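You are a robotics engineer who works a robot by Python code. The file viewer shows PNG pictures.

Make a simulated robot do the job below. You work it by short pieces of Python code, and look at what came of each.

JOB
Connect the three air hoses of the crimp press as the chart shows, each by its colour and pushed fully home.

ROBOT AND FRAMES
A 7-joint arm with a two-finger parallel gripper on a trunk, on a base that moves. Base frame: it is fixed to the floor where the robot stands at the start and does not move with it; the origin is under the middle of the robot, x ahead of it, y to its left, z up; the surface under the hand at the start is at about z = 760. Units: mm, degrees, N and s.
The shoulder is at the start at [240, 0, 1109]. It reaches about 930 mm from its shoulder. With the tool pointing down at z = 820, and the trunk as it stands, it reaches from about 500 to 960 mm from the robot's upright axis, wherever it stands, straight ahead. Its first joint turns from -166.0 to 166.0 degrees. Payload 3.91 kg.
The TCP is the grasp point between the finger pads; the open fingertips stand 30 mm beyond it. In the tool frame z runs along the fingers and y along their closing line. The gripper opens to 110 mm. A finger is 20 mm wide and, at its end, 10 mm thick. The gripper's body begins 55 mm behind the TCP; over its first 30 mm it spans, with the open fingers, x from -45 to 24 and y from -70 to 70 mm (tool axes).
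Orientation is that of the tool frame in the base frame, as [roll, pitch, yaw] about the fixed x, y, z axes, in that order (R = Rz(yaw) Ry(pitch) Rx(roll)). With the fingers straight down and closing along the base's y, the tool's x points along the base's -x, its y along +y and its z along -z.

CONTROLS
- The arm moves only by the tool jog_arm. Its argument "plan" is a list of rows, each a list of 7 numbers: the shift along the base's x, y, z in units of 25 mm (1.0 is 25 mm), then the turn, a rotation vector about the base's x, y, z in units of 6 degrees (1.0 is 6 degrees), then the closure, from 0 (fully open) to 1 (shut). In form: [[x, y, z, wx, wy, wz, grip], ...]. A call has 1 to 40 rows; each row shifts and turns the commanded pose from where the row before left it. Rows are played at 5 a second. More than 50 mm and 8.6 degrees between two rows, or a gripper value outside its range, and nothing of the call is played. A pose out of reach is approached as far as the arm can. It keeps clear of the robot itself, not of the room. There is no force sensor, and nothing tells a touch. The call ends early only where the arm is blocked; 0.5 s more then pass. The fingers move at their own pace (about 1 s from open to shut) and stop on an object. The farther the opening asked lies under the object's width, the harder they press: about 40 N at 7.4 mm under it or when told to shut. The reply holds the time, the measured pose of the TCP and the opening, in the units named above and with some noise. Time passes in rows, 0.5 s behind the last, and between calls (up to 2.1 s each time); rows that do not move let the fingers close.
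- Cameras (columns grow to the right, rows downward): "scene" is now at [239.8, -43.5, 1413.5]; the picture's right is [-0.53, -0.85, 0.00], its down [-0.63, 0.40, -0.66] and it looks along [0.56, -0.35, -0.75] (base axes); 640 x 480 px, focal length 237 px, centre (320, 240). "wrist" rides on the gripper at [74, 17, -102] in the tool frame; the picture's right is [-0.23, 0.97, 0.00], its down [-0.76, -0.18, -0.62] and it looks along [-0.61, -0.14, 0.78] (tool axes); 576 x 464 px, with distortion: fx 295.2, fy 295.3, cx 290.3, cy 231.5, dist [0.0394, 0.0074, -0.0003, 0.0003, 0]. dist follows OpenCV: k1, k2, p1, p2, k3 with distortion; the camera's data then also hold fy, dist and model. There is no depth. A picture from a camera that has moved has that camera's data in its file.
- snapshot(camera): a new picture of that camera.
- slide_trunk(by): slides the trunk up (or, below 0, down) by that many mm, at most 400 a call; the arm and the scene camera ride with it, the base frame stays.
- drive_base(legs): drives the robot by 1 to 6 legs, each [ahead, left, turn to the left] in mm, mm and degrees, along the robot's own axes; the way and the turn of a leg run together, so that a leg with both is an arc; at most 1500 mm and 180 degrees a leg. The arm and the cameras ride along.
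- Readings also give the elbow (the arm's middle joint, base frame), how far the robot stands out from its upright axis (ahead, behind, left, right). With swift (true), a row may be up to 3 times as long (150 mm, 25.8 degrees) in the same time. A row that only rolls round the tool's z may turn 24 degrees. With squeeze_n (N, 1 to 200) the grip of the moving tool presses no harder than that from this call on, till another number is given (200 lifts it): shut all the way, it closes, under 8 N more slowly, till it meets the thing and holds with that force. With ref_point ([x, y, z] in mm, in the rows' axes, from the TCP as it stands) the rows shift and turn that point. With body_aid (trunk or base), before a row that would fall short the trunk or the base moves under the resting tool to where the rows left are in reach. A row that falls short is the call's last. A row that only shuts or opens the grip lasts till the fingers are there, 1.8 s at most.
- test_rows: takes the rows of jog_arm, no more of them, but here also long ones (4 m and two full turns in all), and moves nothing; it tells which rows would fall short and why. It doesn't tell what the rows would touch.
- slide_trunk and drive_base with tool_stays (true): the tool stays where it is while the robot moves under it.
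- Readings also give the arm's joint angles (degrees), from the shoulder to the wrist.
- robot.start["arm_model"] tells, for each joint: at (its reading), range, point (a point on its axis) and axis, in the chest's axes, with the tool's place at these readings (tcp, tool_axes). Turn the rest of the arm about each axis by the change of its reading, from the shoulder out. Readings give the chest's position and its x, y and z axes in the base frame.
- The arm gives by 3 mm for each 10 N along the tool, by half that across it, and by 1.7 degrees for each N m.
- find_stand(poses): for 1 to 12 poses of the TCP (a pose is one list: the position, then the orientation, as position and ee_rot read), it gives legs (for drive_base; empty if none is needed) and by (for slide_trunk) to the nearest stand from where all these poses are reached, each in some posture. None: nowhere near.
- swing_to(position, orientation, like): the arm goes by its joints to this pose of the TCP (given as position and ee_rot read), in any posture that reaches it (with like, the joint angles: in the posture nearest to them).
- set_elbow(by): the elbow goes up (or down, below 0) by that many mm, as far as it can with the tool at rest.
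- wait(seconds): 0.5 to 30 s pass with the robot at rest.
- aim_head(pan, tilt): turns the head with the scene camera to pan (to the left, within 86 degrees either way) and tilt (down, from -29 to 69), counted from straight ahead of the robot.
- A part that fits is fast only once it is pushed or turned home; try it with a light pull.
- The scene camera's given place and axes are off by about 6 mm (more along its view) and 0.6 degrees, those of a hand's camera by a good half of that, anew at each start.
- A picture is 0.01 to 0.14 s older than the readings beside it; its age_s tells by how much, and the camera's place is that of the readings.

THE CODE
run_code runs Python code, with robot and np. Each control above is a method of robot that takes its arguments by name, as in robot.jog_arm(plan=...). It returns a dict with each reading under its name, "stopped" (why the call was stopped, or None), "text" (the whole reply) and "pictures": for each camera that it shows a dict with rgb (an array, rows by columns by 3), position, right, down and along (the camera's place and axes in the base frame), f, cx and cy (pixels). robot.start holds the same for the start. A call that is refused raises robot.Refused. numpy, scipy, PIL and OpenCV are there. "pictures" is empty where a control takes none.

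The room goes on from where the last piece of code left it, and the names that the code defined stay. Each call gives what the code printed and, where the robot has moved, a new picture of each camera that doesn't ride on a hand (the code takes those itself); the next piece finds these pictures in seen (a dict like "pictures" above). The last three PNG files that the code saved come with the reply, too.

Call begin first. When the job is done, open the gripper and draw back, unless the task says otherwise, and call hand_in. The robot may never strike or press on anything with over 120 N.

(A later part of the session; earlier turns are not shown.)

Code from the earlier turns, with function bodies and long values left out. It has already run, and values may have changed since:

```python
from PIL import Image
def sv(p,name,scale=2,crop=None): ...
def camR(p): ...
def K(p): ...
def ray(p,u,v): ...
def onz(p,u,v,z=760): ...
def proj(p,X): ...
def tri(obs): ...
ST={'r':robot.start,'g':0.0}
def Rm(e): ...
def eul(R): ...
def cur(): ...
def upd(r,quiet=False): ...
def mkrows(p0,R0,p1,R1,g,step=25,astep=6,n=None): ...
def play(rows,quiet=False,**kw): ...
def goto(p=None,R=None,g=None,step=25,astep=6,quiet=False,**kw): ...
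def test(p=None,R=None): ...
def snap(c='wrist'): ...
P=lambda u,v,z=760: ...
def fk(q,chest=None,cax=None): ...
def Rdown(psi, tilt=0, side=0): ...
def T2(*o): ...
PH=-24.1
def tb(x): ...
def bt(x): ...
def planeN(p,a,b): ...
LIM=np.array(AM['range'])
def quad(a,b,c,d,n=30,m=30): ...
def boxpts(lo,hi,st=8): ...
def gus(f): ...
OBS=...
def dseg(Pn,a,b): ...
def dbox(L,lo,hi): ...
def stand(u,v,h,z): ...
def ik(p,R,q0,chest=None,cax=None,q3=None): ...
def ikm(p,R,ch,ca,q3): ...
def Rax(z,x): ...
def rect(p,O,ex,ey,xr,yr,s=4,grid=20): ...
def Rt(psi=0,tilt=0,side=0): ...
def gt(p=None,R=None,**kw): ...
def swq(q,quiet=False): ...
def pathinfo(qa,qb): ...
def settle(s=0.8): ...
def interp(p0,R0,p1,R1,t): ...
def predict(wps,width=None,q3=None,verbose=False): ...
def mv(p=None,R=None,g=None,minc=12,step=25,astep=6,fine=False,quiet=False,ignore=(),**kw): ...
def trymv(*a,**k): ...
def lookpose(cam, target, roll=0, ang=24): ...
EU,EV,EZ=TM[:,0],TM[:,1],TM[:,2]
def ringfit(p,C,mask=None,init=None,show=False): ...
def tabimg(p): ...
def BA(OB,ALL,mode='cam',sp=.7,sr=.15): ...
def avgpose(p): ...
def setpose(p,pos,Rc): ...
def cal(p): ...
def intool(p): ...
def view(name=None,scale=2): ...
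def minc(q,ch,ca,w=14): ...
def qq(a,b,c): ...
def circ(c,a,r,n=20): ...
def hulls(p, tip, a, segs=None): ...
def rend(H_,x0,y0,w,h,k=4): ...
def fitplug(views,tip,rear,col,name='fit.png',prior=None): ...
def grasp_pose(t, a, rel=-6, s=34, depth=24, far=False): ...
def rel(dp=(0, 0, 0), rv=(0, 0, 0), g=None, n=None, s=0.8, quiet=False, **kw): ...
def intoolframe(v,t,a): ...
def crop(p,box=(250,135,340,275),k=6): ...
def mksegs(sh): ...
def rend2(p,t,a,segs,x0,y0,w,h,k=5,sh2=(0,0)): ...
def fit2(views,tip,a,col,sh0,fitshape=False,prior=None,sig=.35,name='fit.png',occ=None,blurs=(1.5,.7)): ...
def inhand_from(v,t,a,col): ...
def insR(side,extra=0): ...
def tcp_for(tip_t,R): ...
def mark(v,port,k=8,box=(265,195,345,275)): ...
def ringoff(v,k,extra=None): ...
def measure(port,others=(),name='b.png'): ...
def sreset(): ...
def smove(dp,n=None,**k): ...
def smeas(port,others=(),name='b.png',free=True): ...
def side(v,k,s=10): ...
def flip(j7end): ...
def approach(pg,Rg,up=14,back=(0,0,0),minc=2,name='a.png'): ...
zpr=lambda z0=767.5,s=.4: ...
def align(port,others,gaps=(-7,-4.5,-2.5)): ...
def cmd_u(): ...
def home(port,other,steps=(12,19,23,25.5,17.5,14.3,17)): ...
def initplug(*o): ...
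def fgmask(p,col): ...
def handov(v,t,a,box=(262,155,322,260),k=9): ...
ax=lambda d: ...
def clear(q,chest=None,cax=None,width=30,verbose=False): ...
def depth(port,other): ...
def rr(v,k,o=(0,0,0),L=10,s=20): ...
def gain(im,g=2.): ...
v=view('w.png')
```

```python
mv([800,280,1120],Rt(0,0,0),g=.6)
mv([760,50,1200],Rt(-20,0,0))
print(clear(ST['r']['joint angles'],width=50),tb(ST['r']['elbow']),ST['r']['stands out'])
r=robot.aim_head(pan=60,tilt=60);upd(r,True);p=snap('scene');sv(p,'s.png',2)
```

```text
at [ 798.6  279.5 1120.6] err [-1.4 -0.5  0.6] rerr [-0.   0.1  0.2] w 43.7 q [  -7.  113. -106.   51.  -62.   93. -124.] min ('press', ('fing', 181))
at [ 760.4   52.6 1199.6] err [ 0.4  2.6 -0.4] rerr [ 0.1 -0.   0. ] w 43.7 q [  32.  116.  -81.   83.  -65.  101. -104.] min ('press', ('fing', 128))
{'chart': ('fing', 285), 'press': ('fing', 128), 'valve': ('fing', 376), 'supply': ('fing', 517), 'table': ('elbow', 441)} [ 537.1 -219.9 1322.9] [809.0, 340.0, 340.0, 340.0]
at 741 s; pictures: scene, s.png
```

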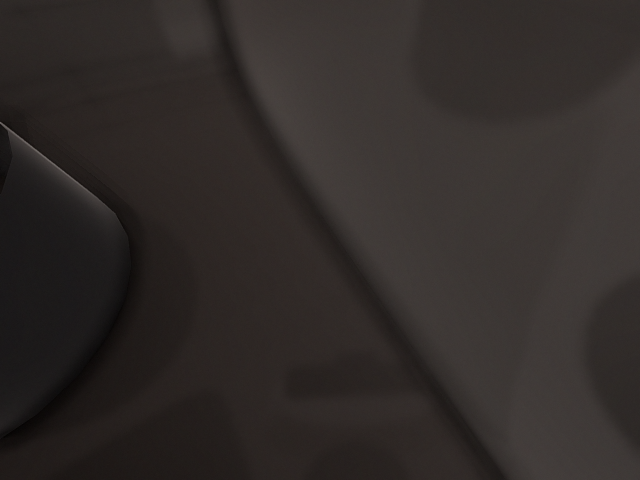

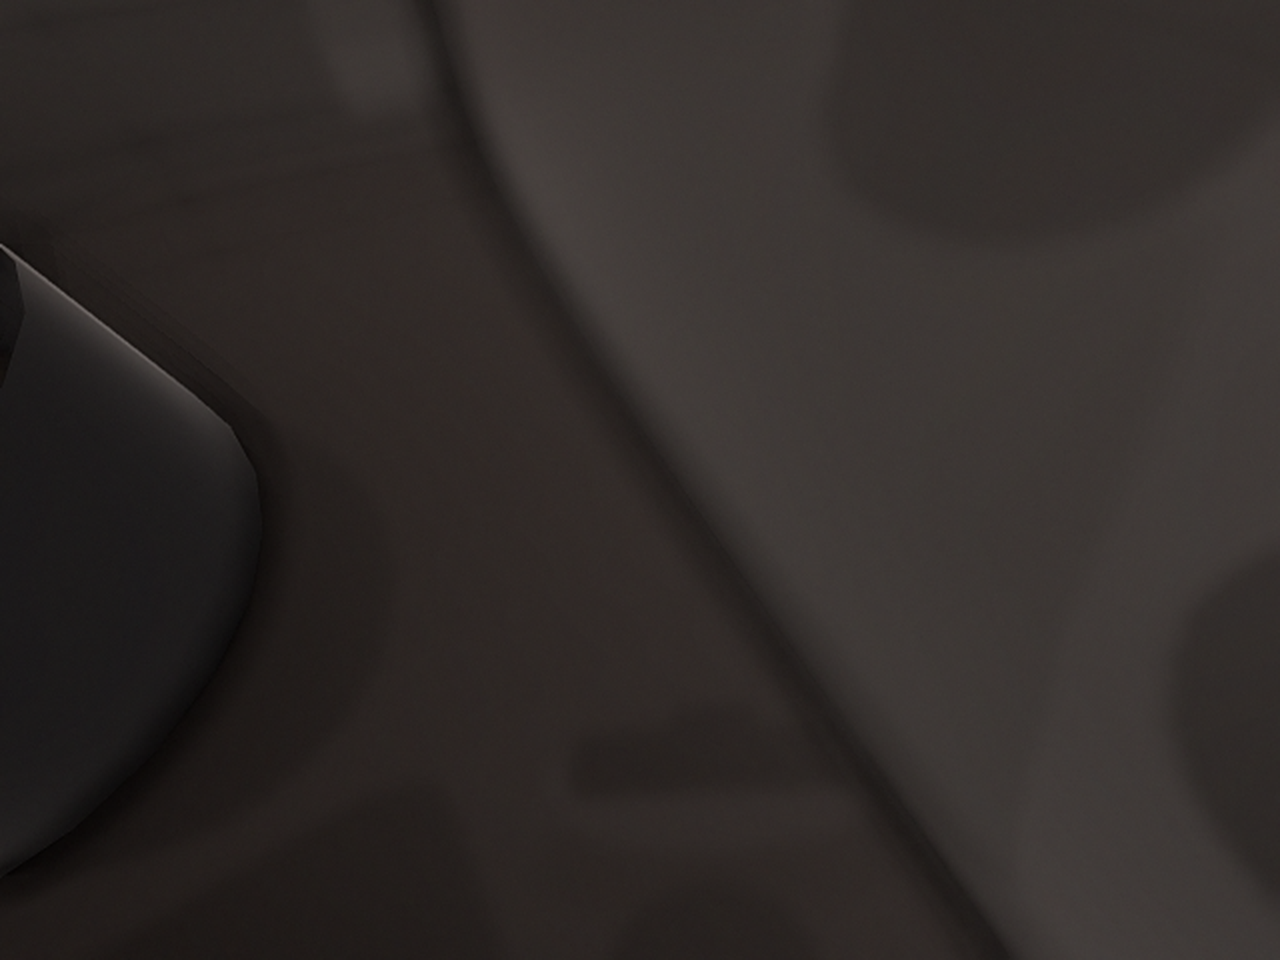

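```python
print(r['text'][:300])
r=robot.aim_head(pan=40,tilt=45);upd(r,True);p=snap('scene');sv(p,'s.png',2)
```

```text
time: 741.0
position: [715.6, -262.5, 1199.6]
ee_rot: [179.9, 0.0, 135.9]
width: 43.7
joint angles: [32.4, 115.6, -81.4, 83.0, -65.1, 100.6, -104.4]
elbow: [400.5, -420.1, 1322.9]
trunk travel left (down, up): [-678.0, 5.0]
robot x, y, heading: [-28.2, -74.5, -23.3]
stands out: [809.0, 340.0, 340.0,
at 742 s; pictures: scene, s.png
```

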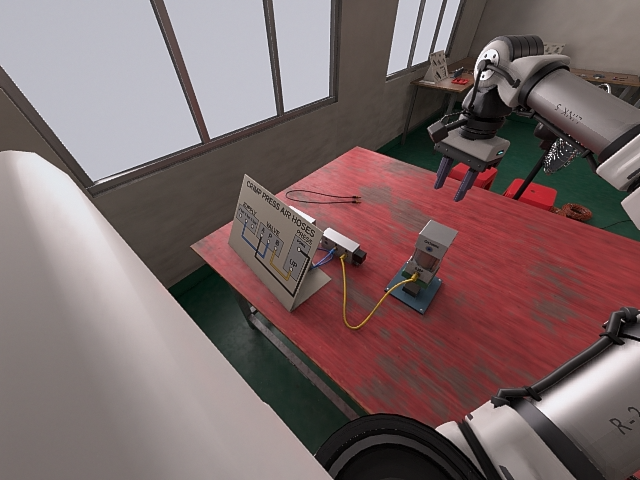

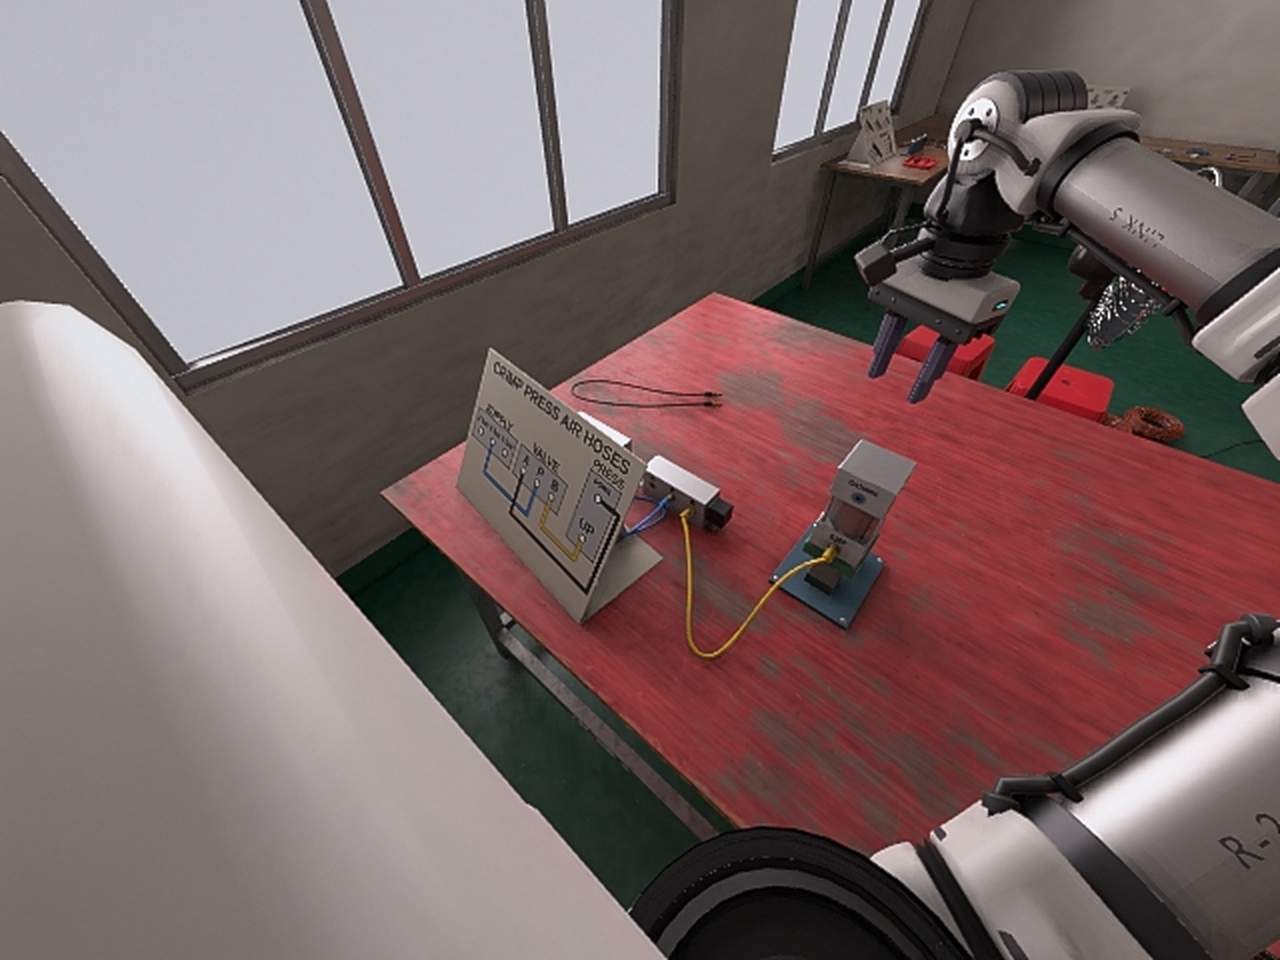

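```python
upd(robot.aim_head(pan=0,tilt=45),True)
def base():
    x,y,h=ST['r']['robot x, y, heading'];return tb([x,y,0])[:2],h
def drive_to(u,v_,turn=True):
    (u0,v0),h=base();d=bt([u-u0,v_-v0,0]);c,s=np.cos(np.radians(h)),np.sin(np.radians(h))
    r=robot.drive_base(legs=[[float(c*d[0]+s*d[1]),float(-s*d[0]+c*d[1]),0.]]);upd(r,True);print(base(),r['stopped']);return r
drive_to(30,250)
drive_to(50,550)
r=settle()
p=snap('scene');sv(p,'s.png',2);print(tb(cur()[0]))
```

```text
(array([ 34.9, 244.9]), -24.0) None
(array([ 43. , 551.1]), -23.9) None
[ 804.5  685.6 1199.2]
at 751 s; pictures: scene, s.png
```

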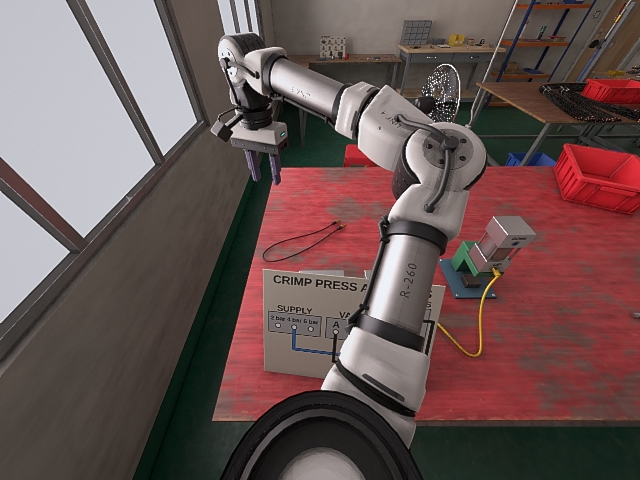

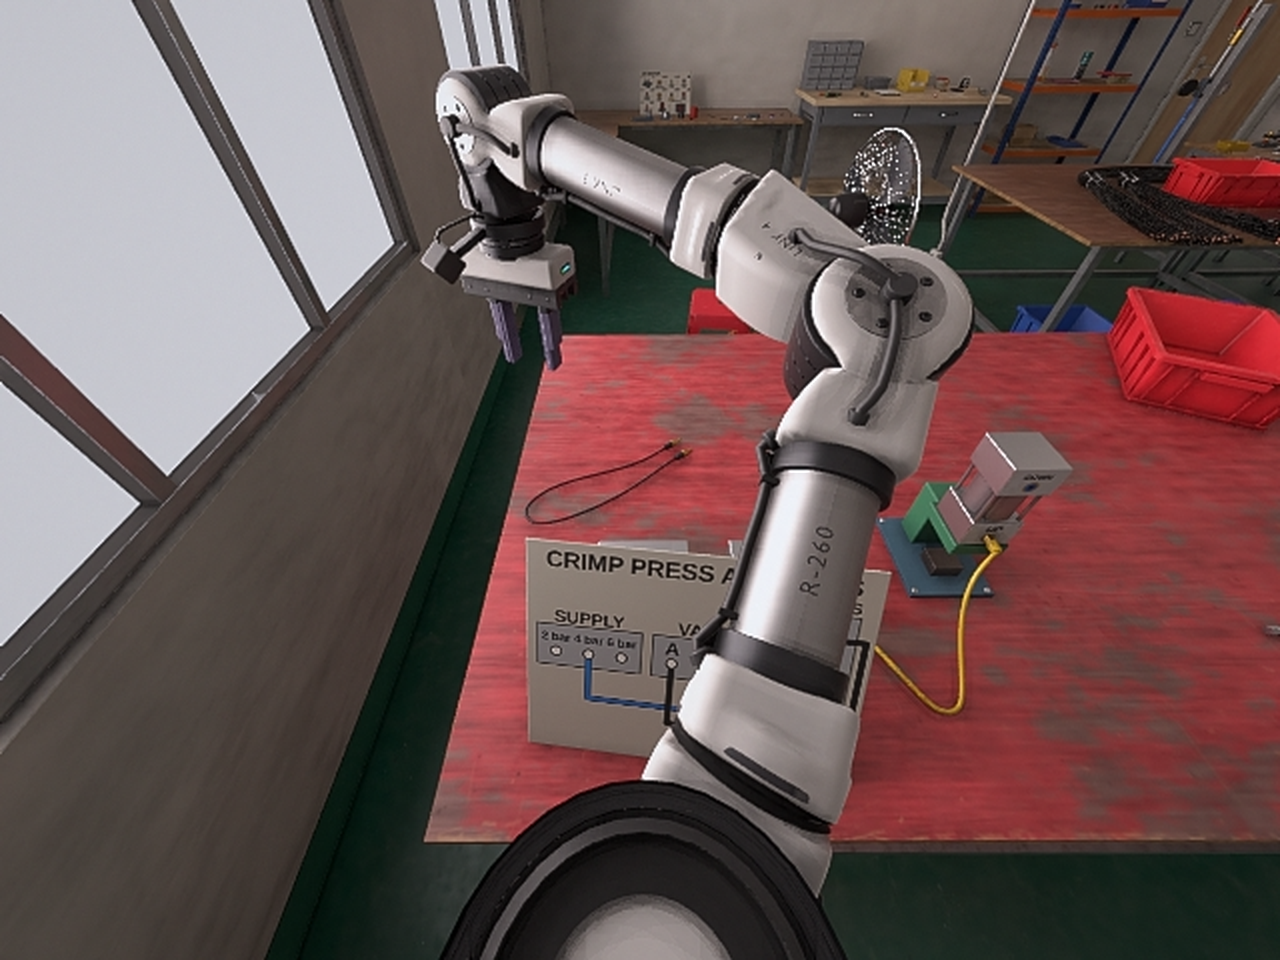

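```python
r=robot.set_elbow(by=60);upd(r);r=settle()
R1=Rt(-60,0,0)
print(predict([(bt([890,740,1050]),R1)]),predict([(bt([890,740,1050]),R1),(bt([890,765,792]),R1)]))
```

```text
t 751.8 pos [1014.1, 297.3, 1199.2] rot [-180.0, 0.0, 135.3] w 43.7 stop None
   q [33.1, 123.0, -89.5, 83.0, -57.3, 94.2, -108.0] elbow [683.3, 156.2, 1359.3]
({'chart': ('elbow', 125), 'press': ('elbow', 394), 'valve': ('elbow', 340), 'supply': ('fing', 220), 'table': ('body', 338)}, np.float64(1.3839173176529805e-12), array([ 17.5,  99.6, -89.4,  67.6, -81.4,  94.2, -69.4])) ({'chart': ('elbow', -40), 'press': ('elbow', 383), 'valve': ('elbow', 210), 'supply': ('body', 93), 'table': ('body', 80)}, np.float64(1.3839173176529805e-12), array([  12.1,   72.8,  -89.4,   59.6, -105.2,   81.9,  -71.3]))
at 753 s; pictures: scene
```

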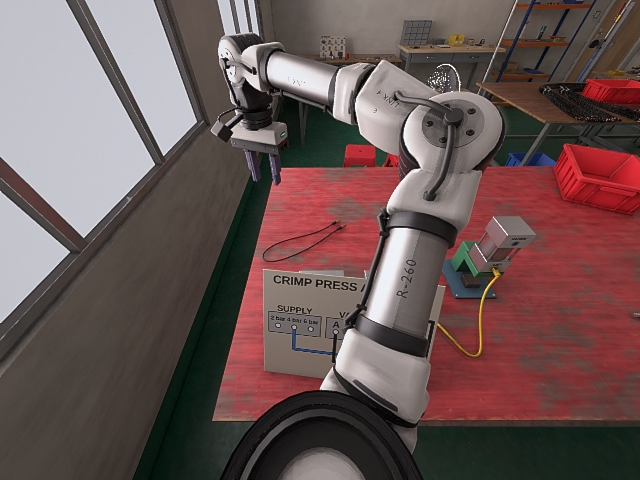

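```python
mv([890,740,1060],R1,minc=50)
r=robot.set_elbow(by=120);upd(r);r=settle()
v1=view('w0.png')
print(predict([(bt([890,740,950]),R1)]))
mv([890,740,950],R1,minc=50)
r=robot.set_elbow(by=80);upd(r);r=settle();print(clear(r['joint angles']))
v2=view('w.png')
Image.fromarray(rect(v1,bt([0,0,763]),-EV,-EU,(-850,-400),(-1200,-800),2,50)).save('a.png')
```

```text
at [ 889.3  738.6 1056.9] err [-0.7 -1.4 -3.1] rerr [-0.  -0.   0.2] w 43.7 q [ 17. 105. -97.  68. -73.  90. -71.] min ('chart', ('elbow', 157))
t 756.8 pos [1113.0, 311.5, 1058.7] rot [180.0, 0.0, 96.1] w 43.7 stop None
   q [8.4, 123.8, -131.3, 67.5, -40.8, 72.9, -81.8] elbow [767.1, 246.2, 1343.8]
({'chart': ('body', 169), 'press': ('elbow', 460), 'valve': ('body', 326), 'supply': ('fing', 144), 'table': ('body', 238)}, np.float64(6.0872950570106636e-12), array([   8.9,  113.8, -131.1,   69.7,  -49.6,   64.9,  -77.3]))
at [891.2 740.6 950.9] err [1.2 0.6 0.9] rerr [-0.  -0.   0.2] w 43.7 q [  13.  107. -119.   69.  -62.   71.  -73.] min ('supply', ('fing', 146))
t 761.1 pos [1116.0, 311.9, 951.1] rot [180.0, 0.0, 96.1] w 43.7 stop None
   q [1.8, 118.8, -146.0, 68.9, -34.6, 59.7, -84.6] elbow [794.7, 267.2, 1311.8]
{'chart': ('body', 171), 'press': ('elbow', 503), 'valve': ('body', 326), 'supply': ('fing', 151), 'table': ('body', 238)}
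at 762 s; pictures: scene, w0.png, w.png, a.png
```

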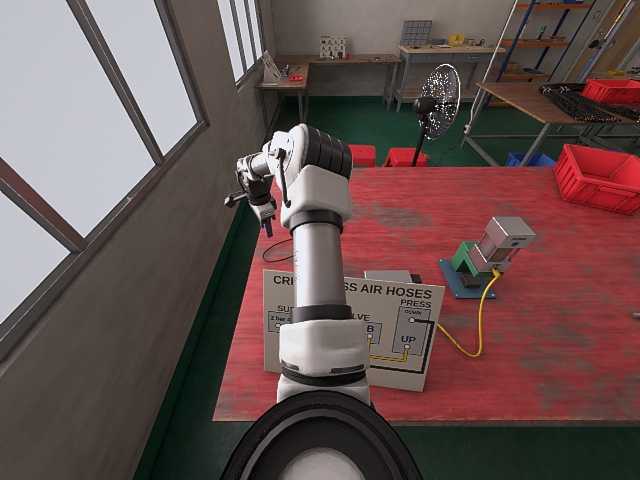

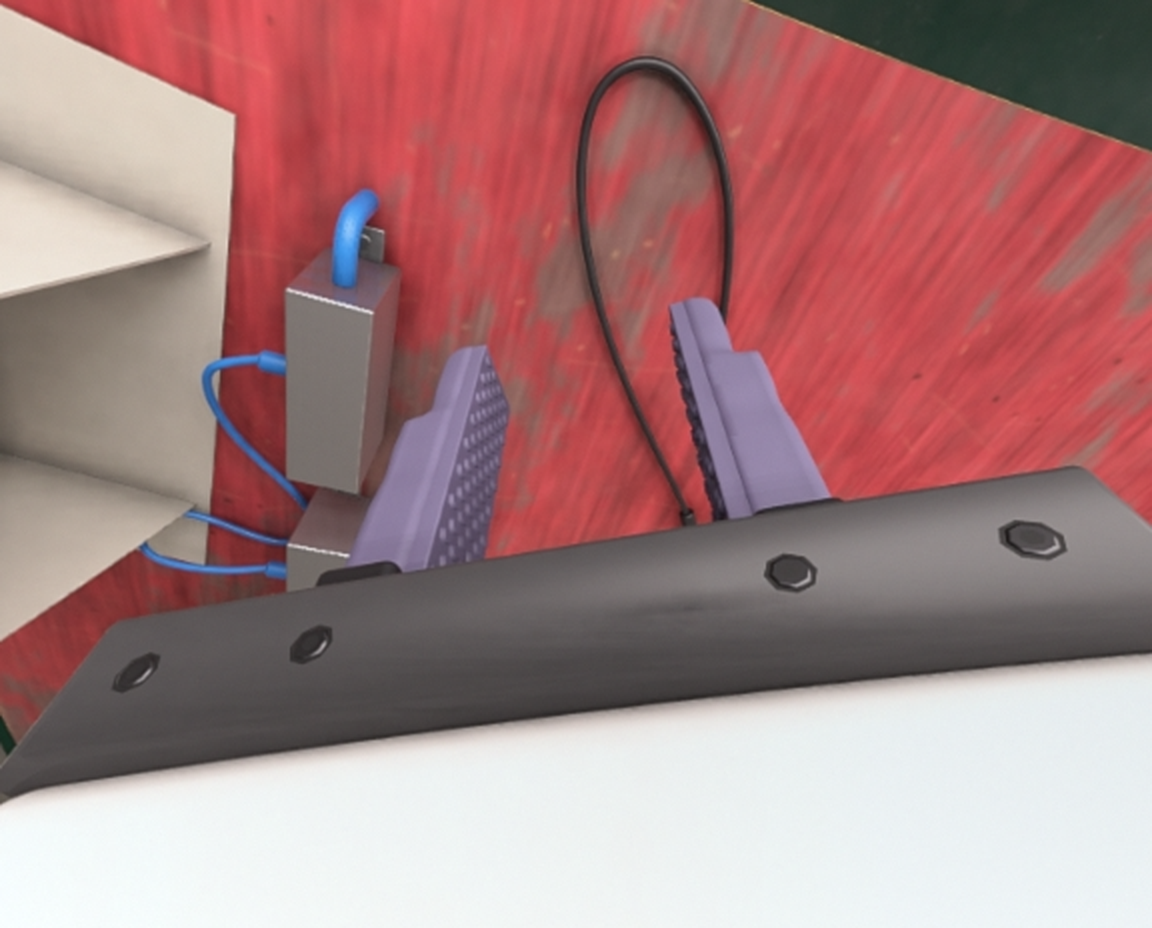

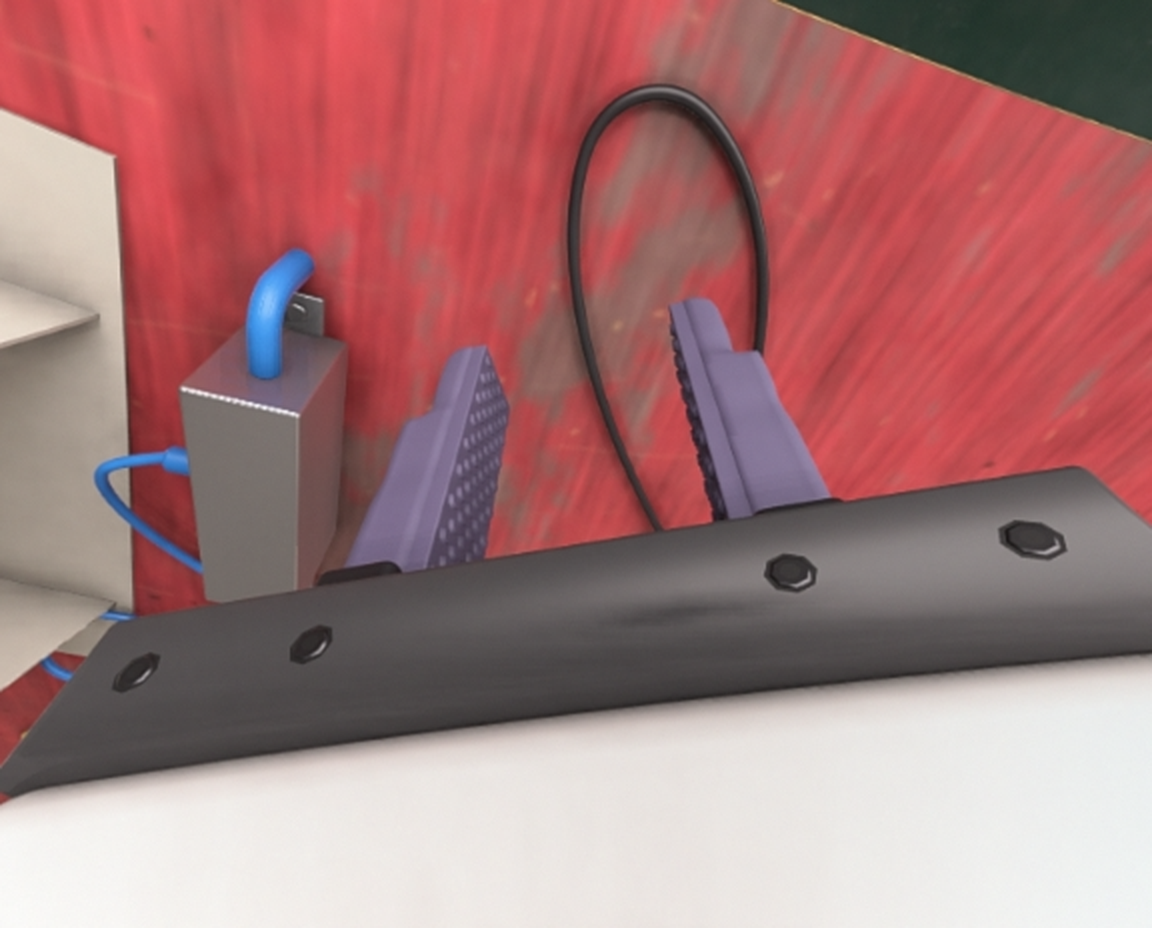

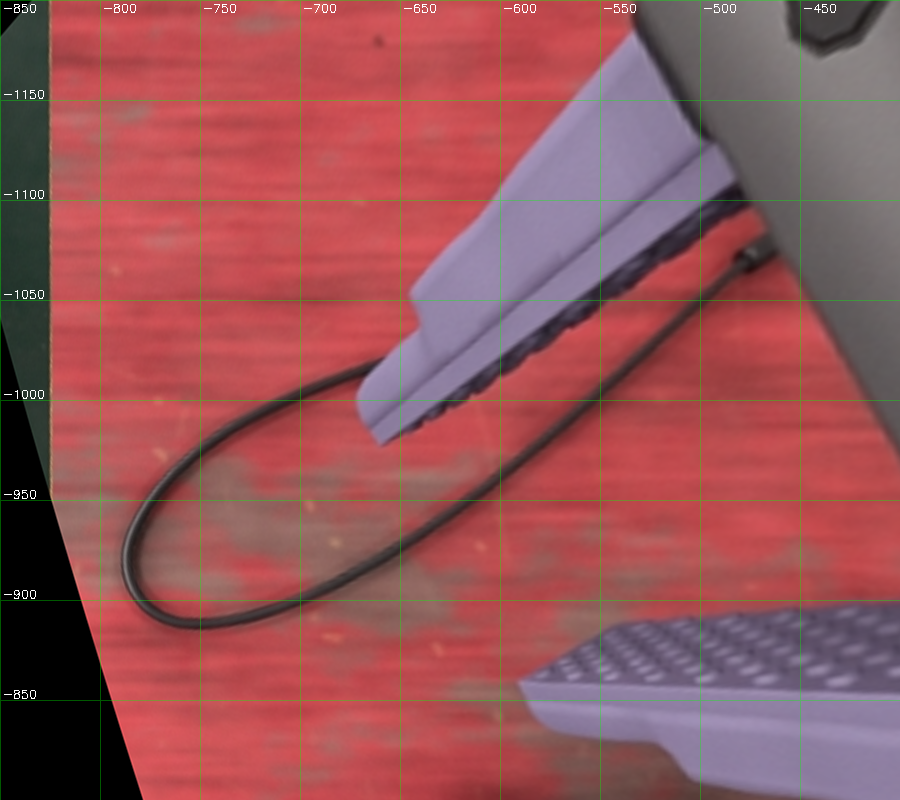

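```python
R2=Rt(-150,0,0)
print(predict([(bt([902,781,900]),R2),(bt([902,781,790]),R2)],q3=-125))
mv([902,781,900],R2,g=.68,minc=50)
mv([902,781,825],R2,minc=40)
v=view('w.png')
Image.fromarray(rect(v,bt([0,0,763]),-EV,-EU,(-830,-700),(-980,-850),6,10)).save('a.png')
```

```text
({'chart': ('elbow', 51), 'press': ('elbow', 445), 'valve': ('elbow', 294), 'supply': ('body', 130), 'table': ('body', 78)}, np.float64(7.789496991471134e-13), array([   2.1,   90.1, -125. ,   52.2,  -66.7,   63.1,   14.6]))
at [901.6 779.9 900.5] err [-0.4 -1.1  0.5] rerr [ 0.   0.1 -0.2] w 35.8 q [   4.  103. -125.   60.  -59.   68.   16.] min ('chart', ('elbow', 131))
at [902.  779.6 824.9] err [ 0.  -1.4 -0.1] rerr [ 0.1 -0.2 -0.2] w 35.8 q [   3.   96. -126.   57.  -63.   64.   16.] min ('chart', ('elbow', 79))
at 769 s; pictures: scene, w.png, a.png
```

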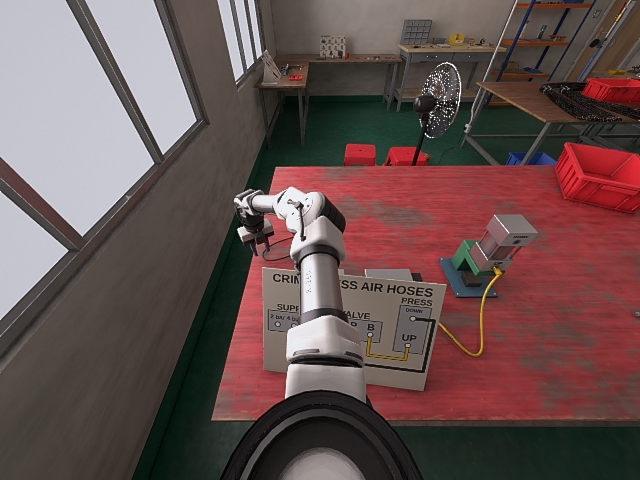

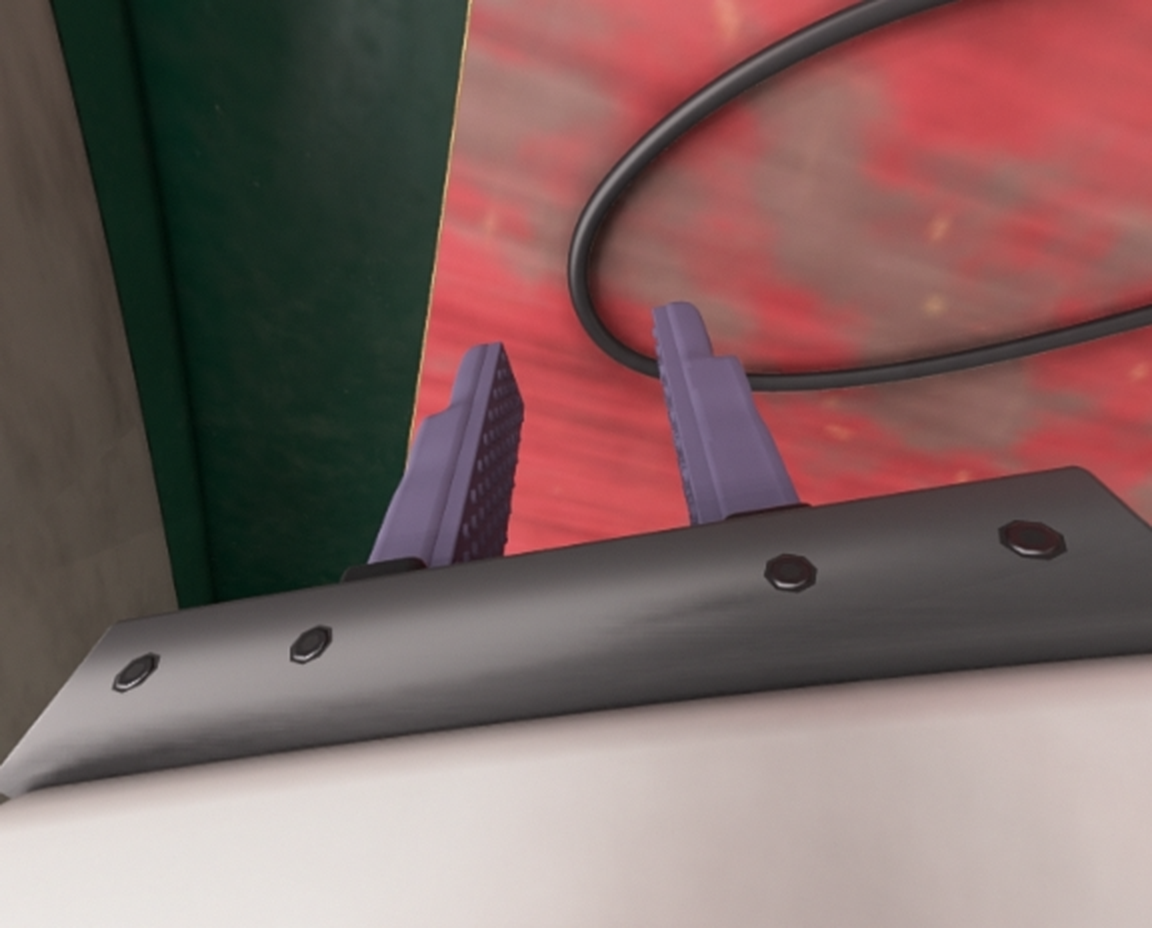

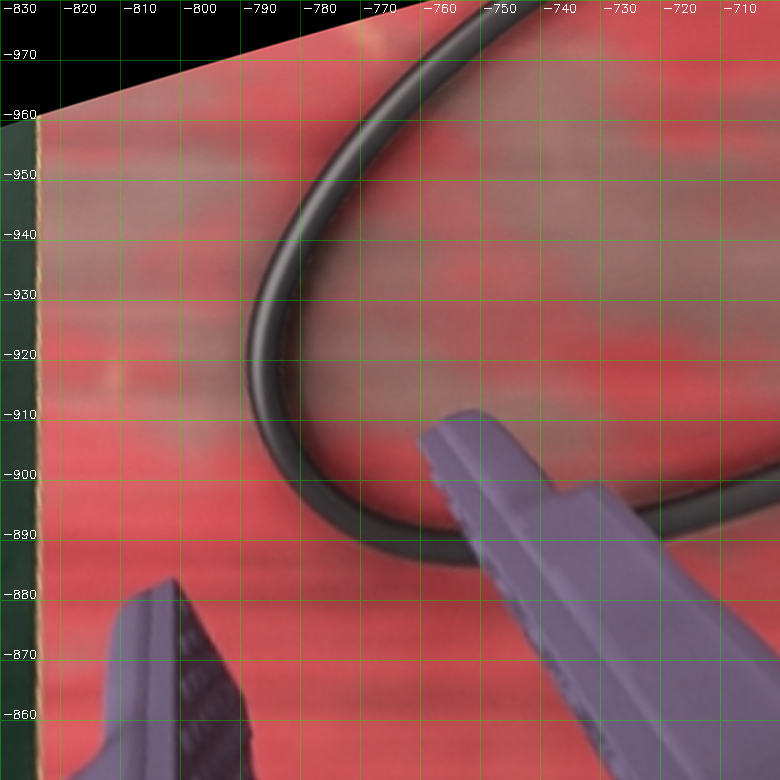

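```python
r=robot.set_elbow(by=30);upd(r);r=settle()
mv([904,780.5,800],R2,g=.78,minc=20)
a,_=cur();rel(np.array([904,780.5,790.2])-tb(a),n=4)
rel(g=1,n=2,squeeze_n=20,s=1.5)
v=view('w.png')
```

```text
t 769.6 pos [1142.0, 343.6, 825.3] rot [180.0, -0.2, 5.7] w 35.8 stop None
   q [-2.5, 102.3, -142.3, 57.2, -45.0, 57.4, 10.4] elbow [827.9, 282.8, 1201.3]
at [902.  781.9 798.4] err [-2.   1.4 -1.6] rerr [0.  0.  0.3] w 24.5 q [  -2.   98. -138.   54.  -51.   59.   11.] min ('chart', ('elbow', 79))
at [904.8 779.3 792.2] w 24.5 stop None q [   0.   96. -132.   54.  -58.   61.   13.] min ('chart', ('elbow', 60))
at [904.9 779.2 792.3] w 5.8 stop None q [   1.   96. -132.   54.  -58.   61.   13.] min ('chart', ('elbow', 60))
at 778 s; pictures: scene, w.png
```

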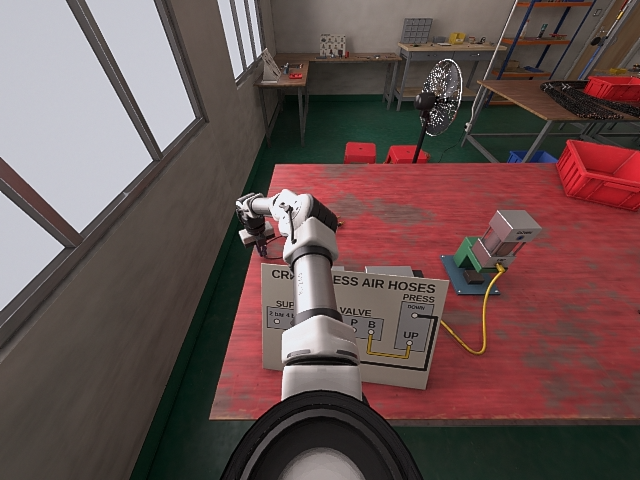

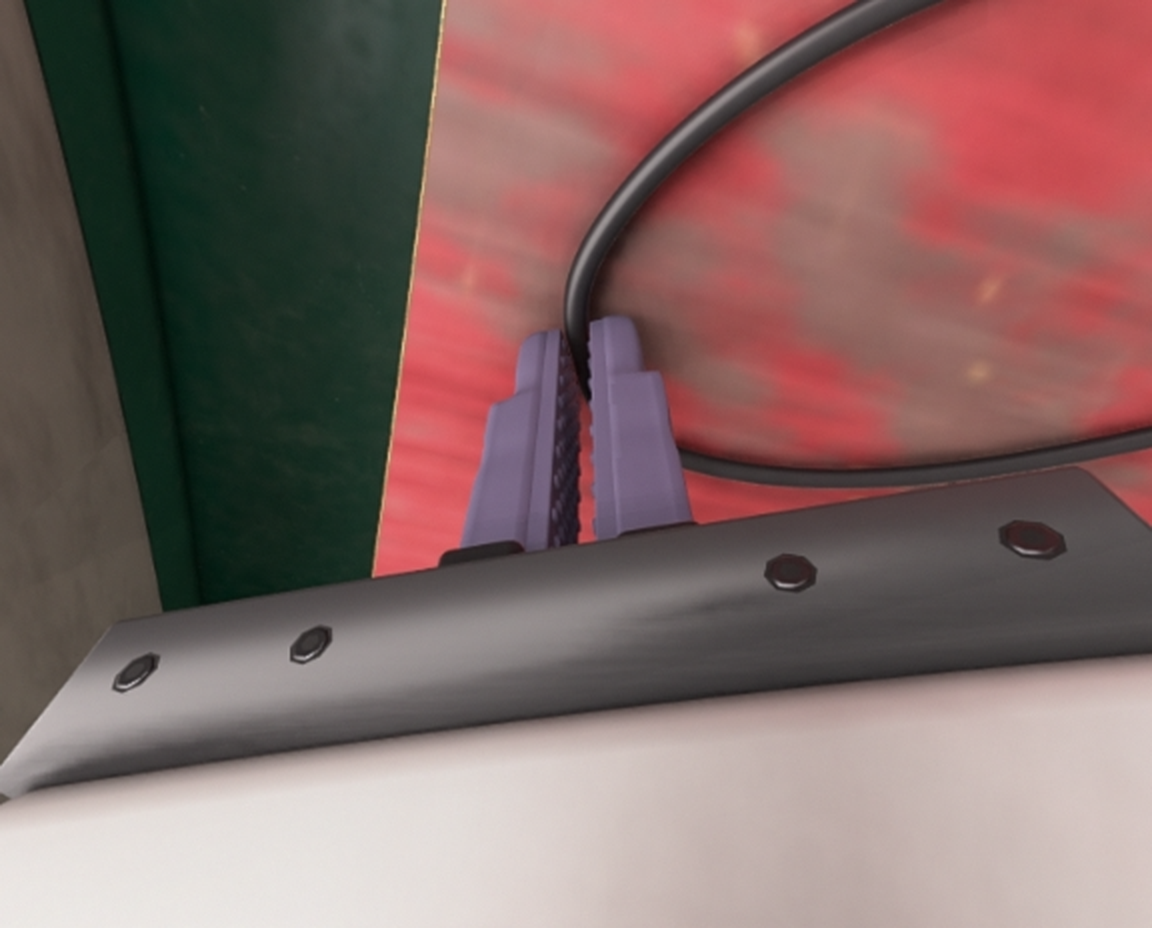

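```python
rel(g=.86,n=2)
rel([0,0,-2.6],n=3,s=1.2)
```

```text
at [904.9 779.2 792.3] w 15.7 stop None q [   0.   96. -132.   54.  -58.   61.   13.] min ('chart', ('elbow', 60))
at [905.8 779.7 789.8] w 15.7 stop None q [   0.   95. -132.   54.  -58.   61.   12.] min ('chart', ('elbow', 58))
at 782 s; pictures: scene
```

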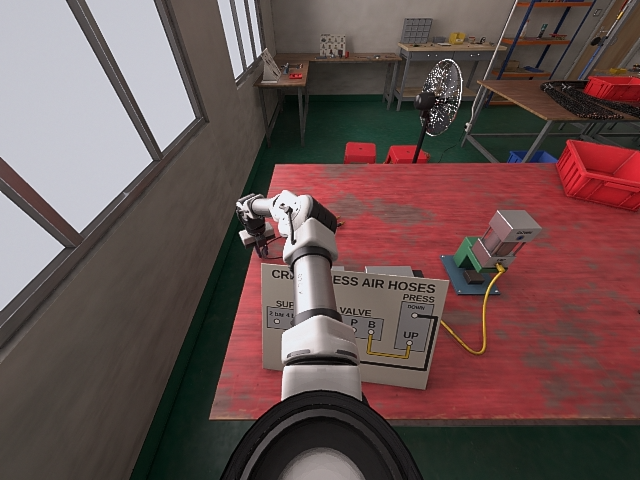

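```python
rel(g=1,n=2,squeeze_n=25,s=1.5)
rel([0,-5,25],n=4)
mv([905,745,900],R2,minc=40,step=15)
v=view('w.png')
```

```text
at [905.6 779.8 789.8] w 5.2 stop None q [   0.   95. -132.   53.  -58.   61.   12.] min ('chart', ('elbow', 58))
at [906.3 775.3 815. ] w 5.1 stop None q [   4.   95. -125.   56.  -64.   65.   15.] min ('chart', ('elbow', 64))
at [905.7 744.4 900. ] err [ 0.7 -0.6 -0. ] rerr [-0.  -0.  -0.3] w 5.1 q [  10.  104. -123.   64.  -61.   68.   15.] min ('chart', ('elbow', 125))
at 789 s; pictures: scene, w.png
```

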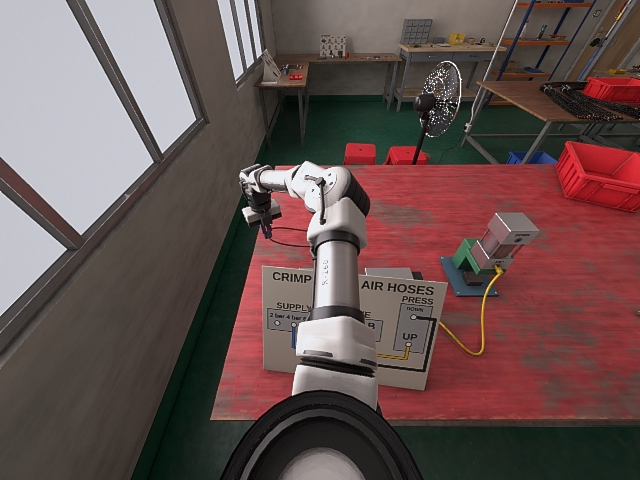

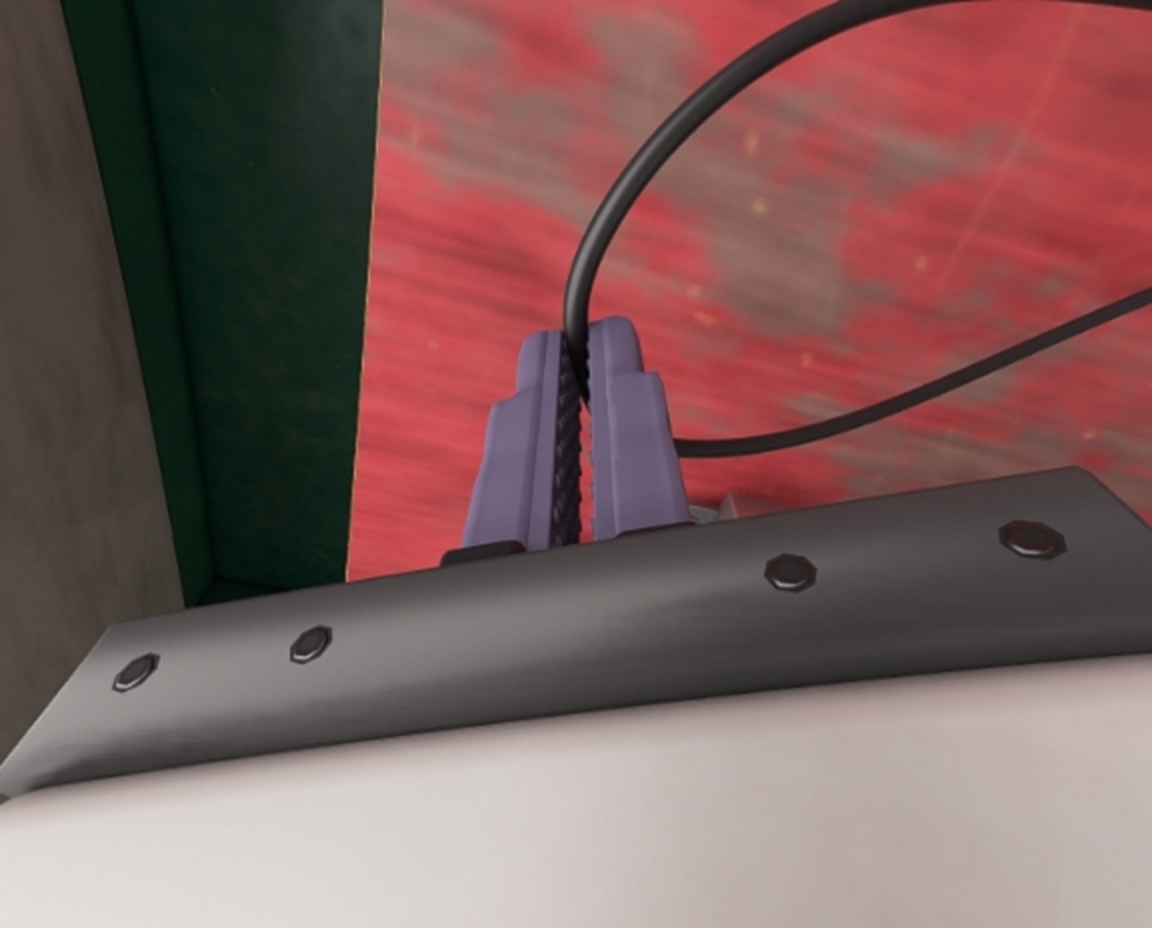

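```python
mv([905,690,1020],R2,minc=40,step=15)
mv([900,640,1130],R2,minc=40,step=15)
v=view('w.png');p=snap('scene');sv(p,'s.png',2)
```

```text
at [ 904.4  689.6 1019.7] err [-0.6 -0.4 -0.3] rerr [0.  0.  0.1] w 5.1 q [  19.  112. -113.   68.  -60.   78.   12.] min ('chart', ('elbow', 184))
at [ 899.1  640.3 1127.4] err [-0.9  0.3 -2.6] rerr [0.  0.  0.2] w 5.1 q [ 26. 114. -98.  66. -65.  92.   9.] min ('chart', ('elbow', 207))
at 796 s; pictures: scene, w.png, s.png
```

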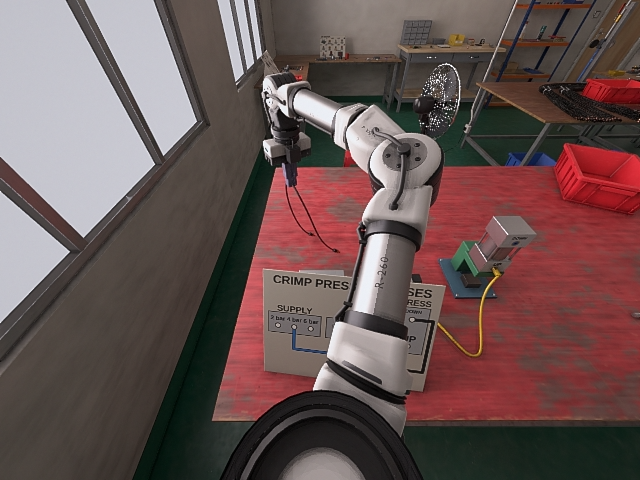

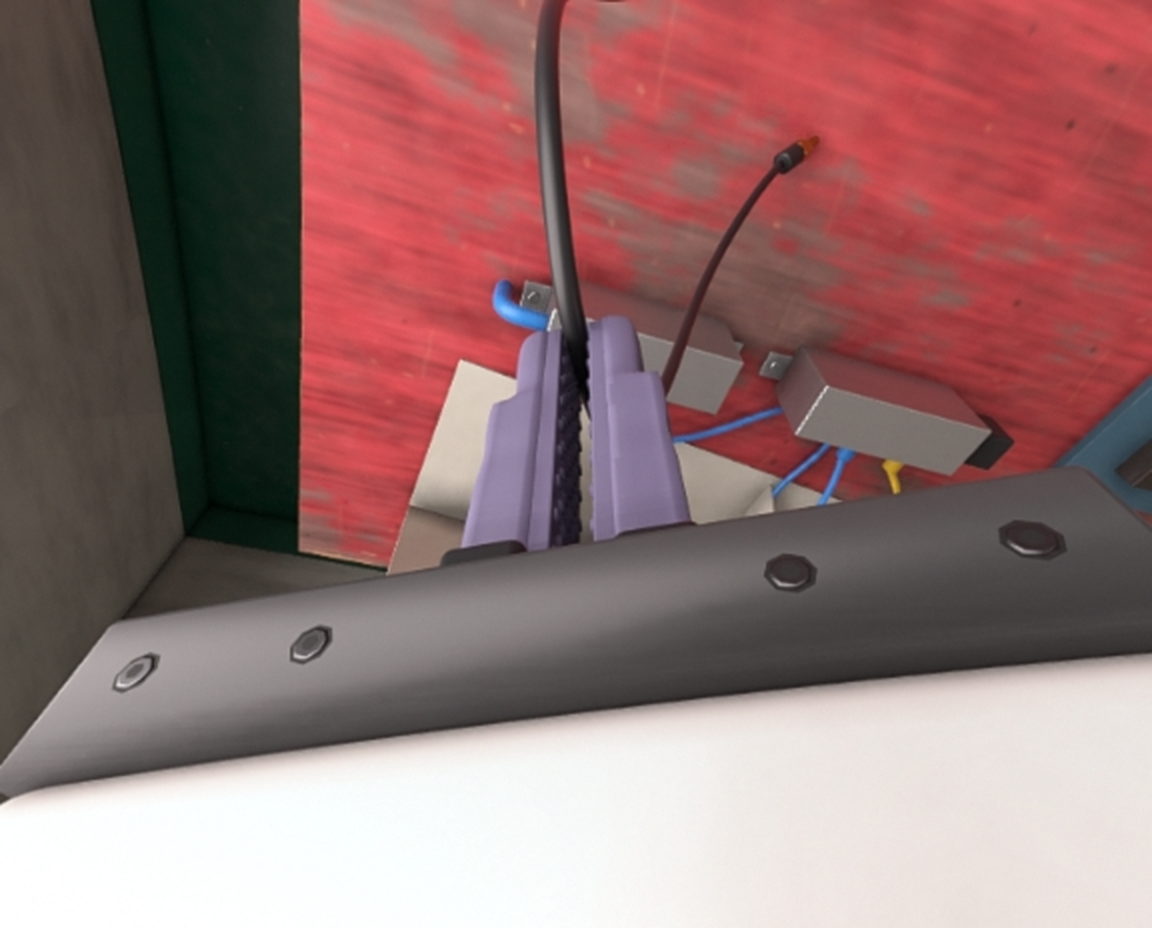

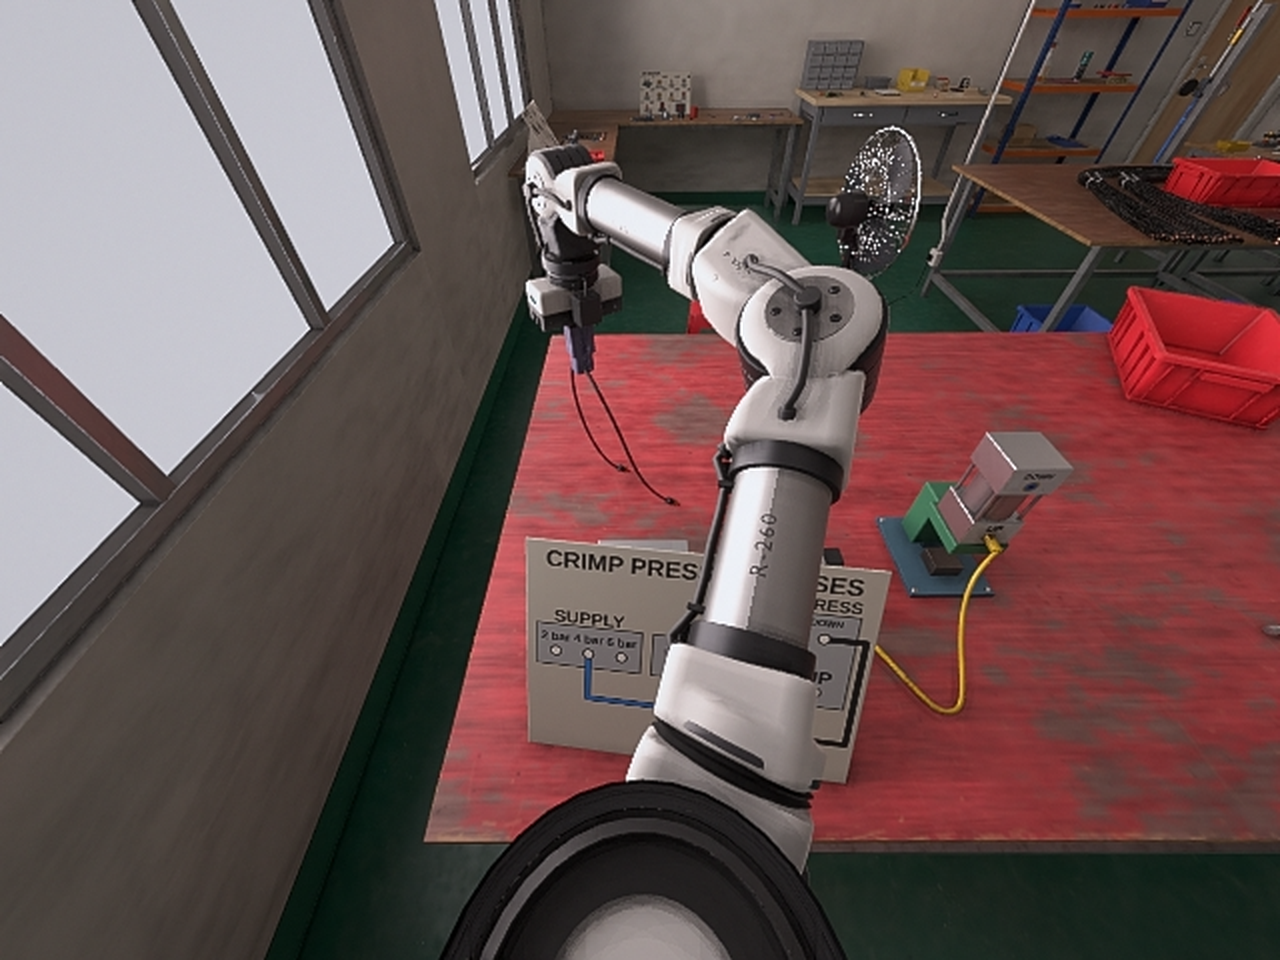

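```python
print(predict([(bt([890,600,1220]),R2),(bt([860,580,1310]),R2)]))
mv([890,600,1220],R2,minc=40,step=12)
```

```text
({'chart': ('upper', 219), 'press': ('elbow', 410), 'valve': ('fing', 368), 'supply': ('fing', 302), 'table': ('elbow', 433)}, np.float64(0.003777552778450619), array([ 29.9, 124. , -86.4,  53.9, -63. , 111.8,   0.7]))
at [ 891.1  600.  1223.3] err [1.1 0.  3.3] rerr [ 0.1  0.  -0.4] w 5.1 q [ 28. 120. -94.  59. -62. 102.   3.] min ('chart', ('upper', 238))
at 799 s; pictures: scene
```

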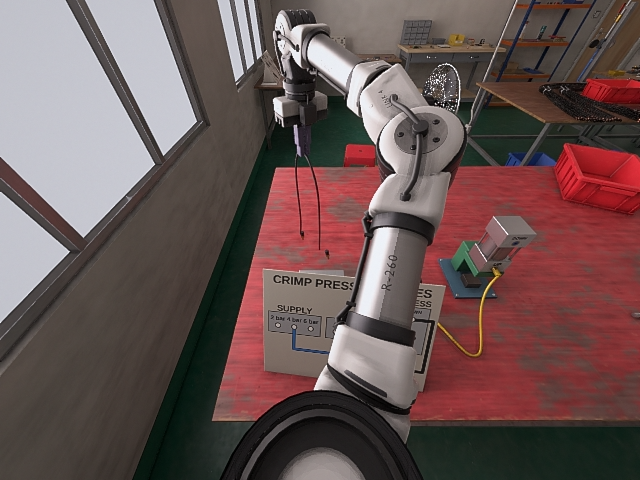

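```python
R3=Rt(-150,-10,0)
print(predict([(bt([870,590,1335]),R3)]))
mv([870,590,1335],R3,minc=40,step=12)
upd(robot.wait(seconds=2),True)
v=view('w.png');p=snap('scene');sv(p,'s.png',2)
```

```text
({'chart': ('upper', 250), 'press': ('elbow', 440), 'valve': ('fing', 435), 'supply': ('fing', 397), 'table': ('elbow', 474)}, np.float64(0.0032264924118208544), array([ 32.8, 124. , -80.2,  56.4, -65.1, 105.3,   2.5]))
at [ 869.5  588.4 1334. ] err [-0.5 -1.6 -1. ] rerr [-0.3  0.1  0.2] w 5.1 q [ 33. 124. -80.  57. -66. 106.   2.] min ('chart', ('upper', 259))
at 809 s; pictures: scene, w.png, s.png
```

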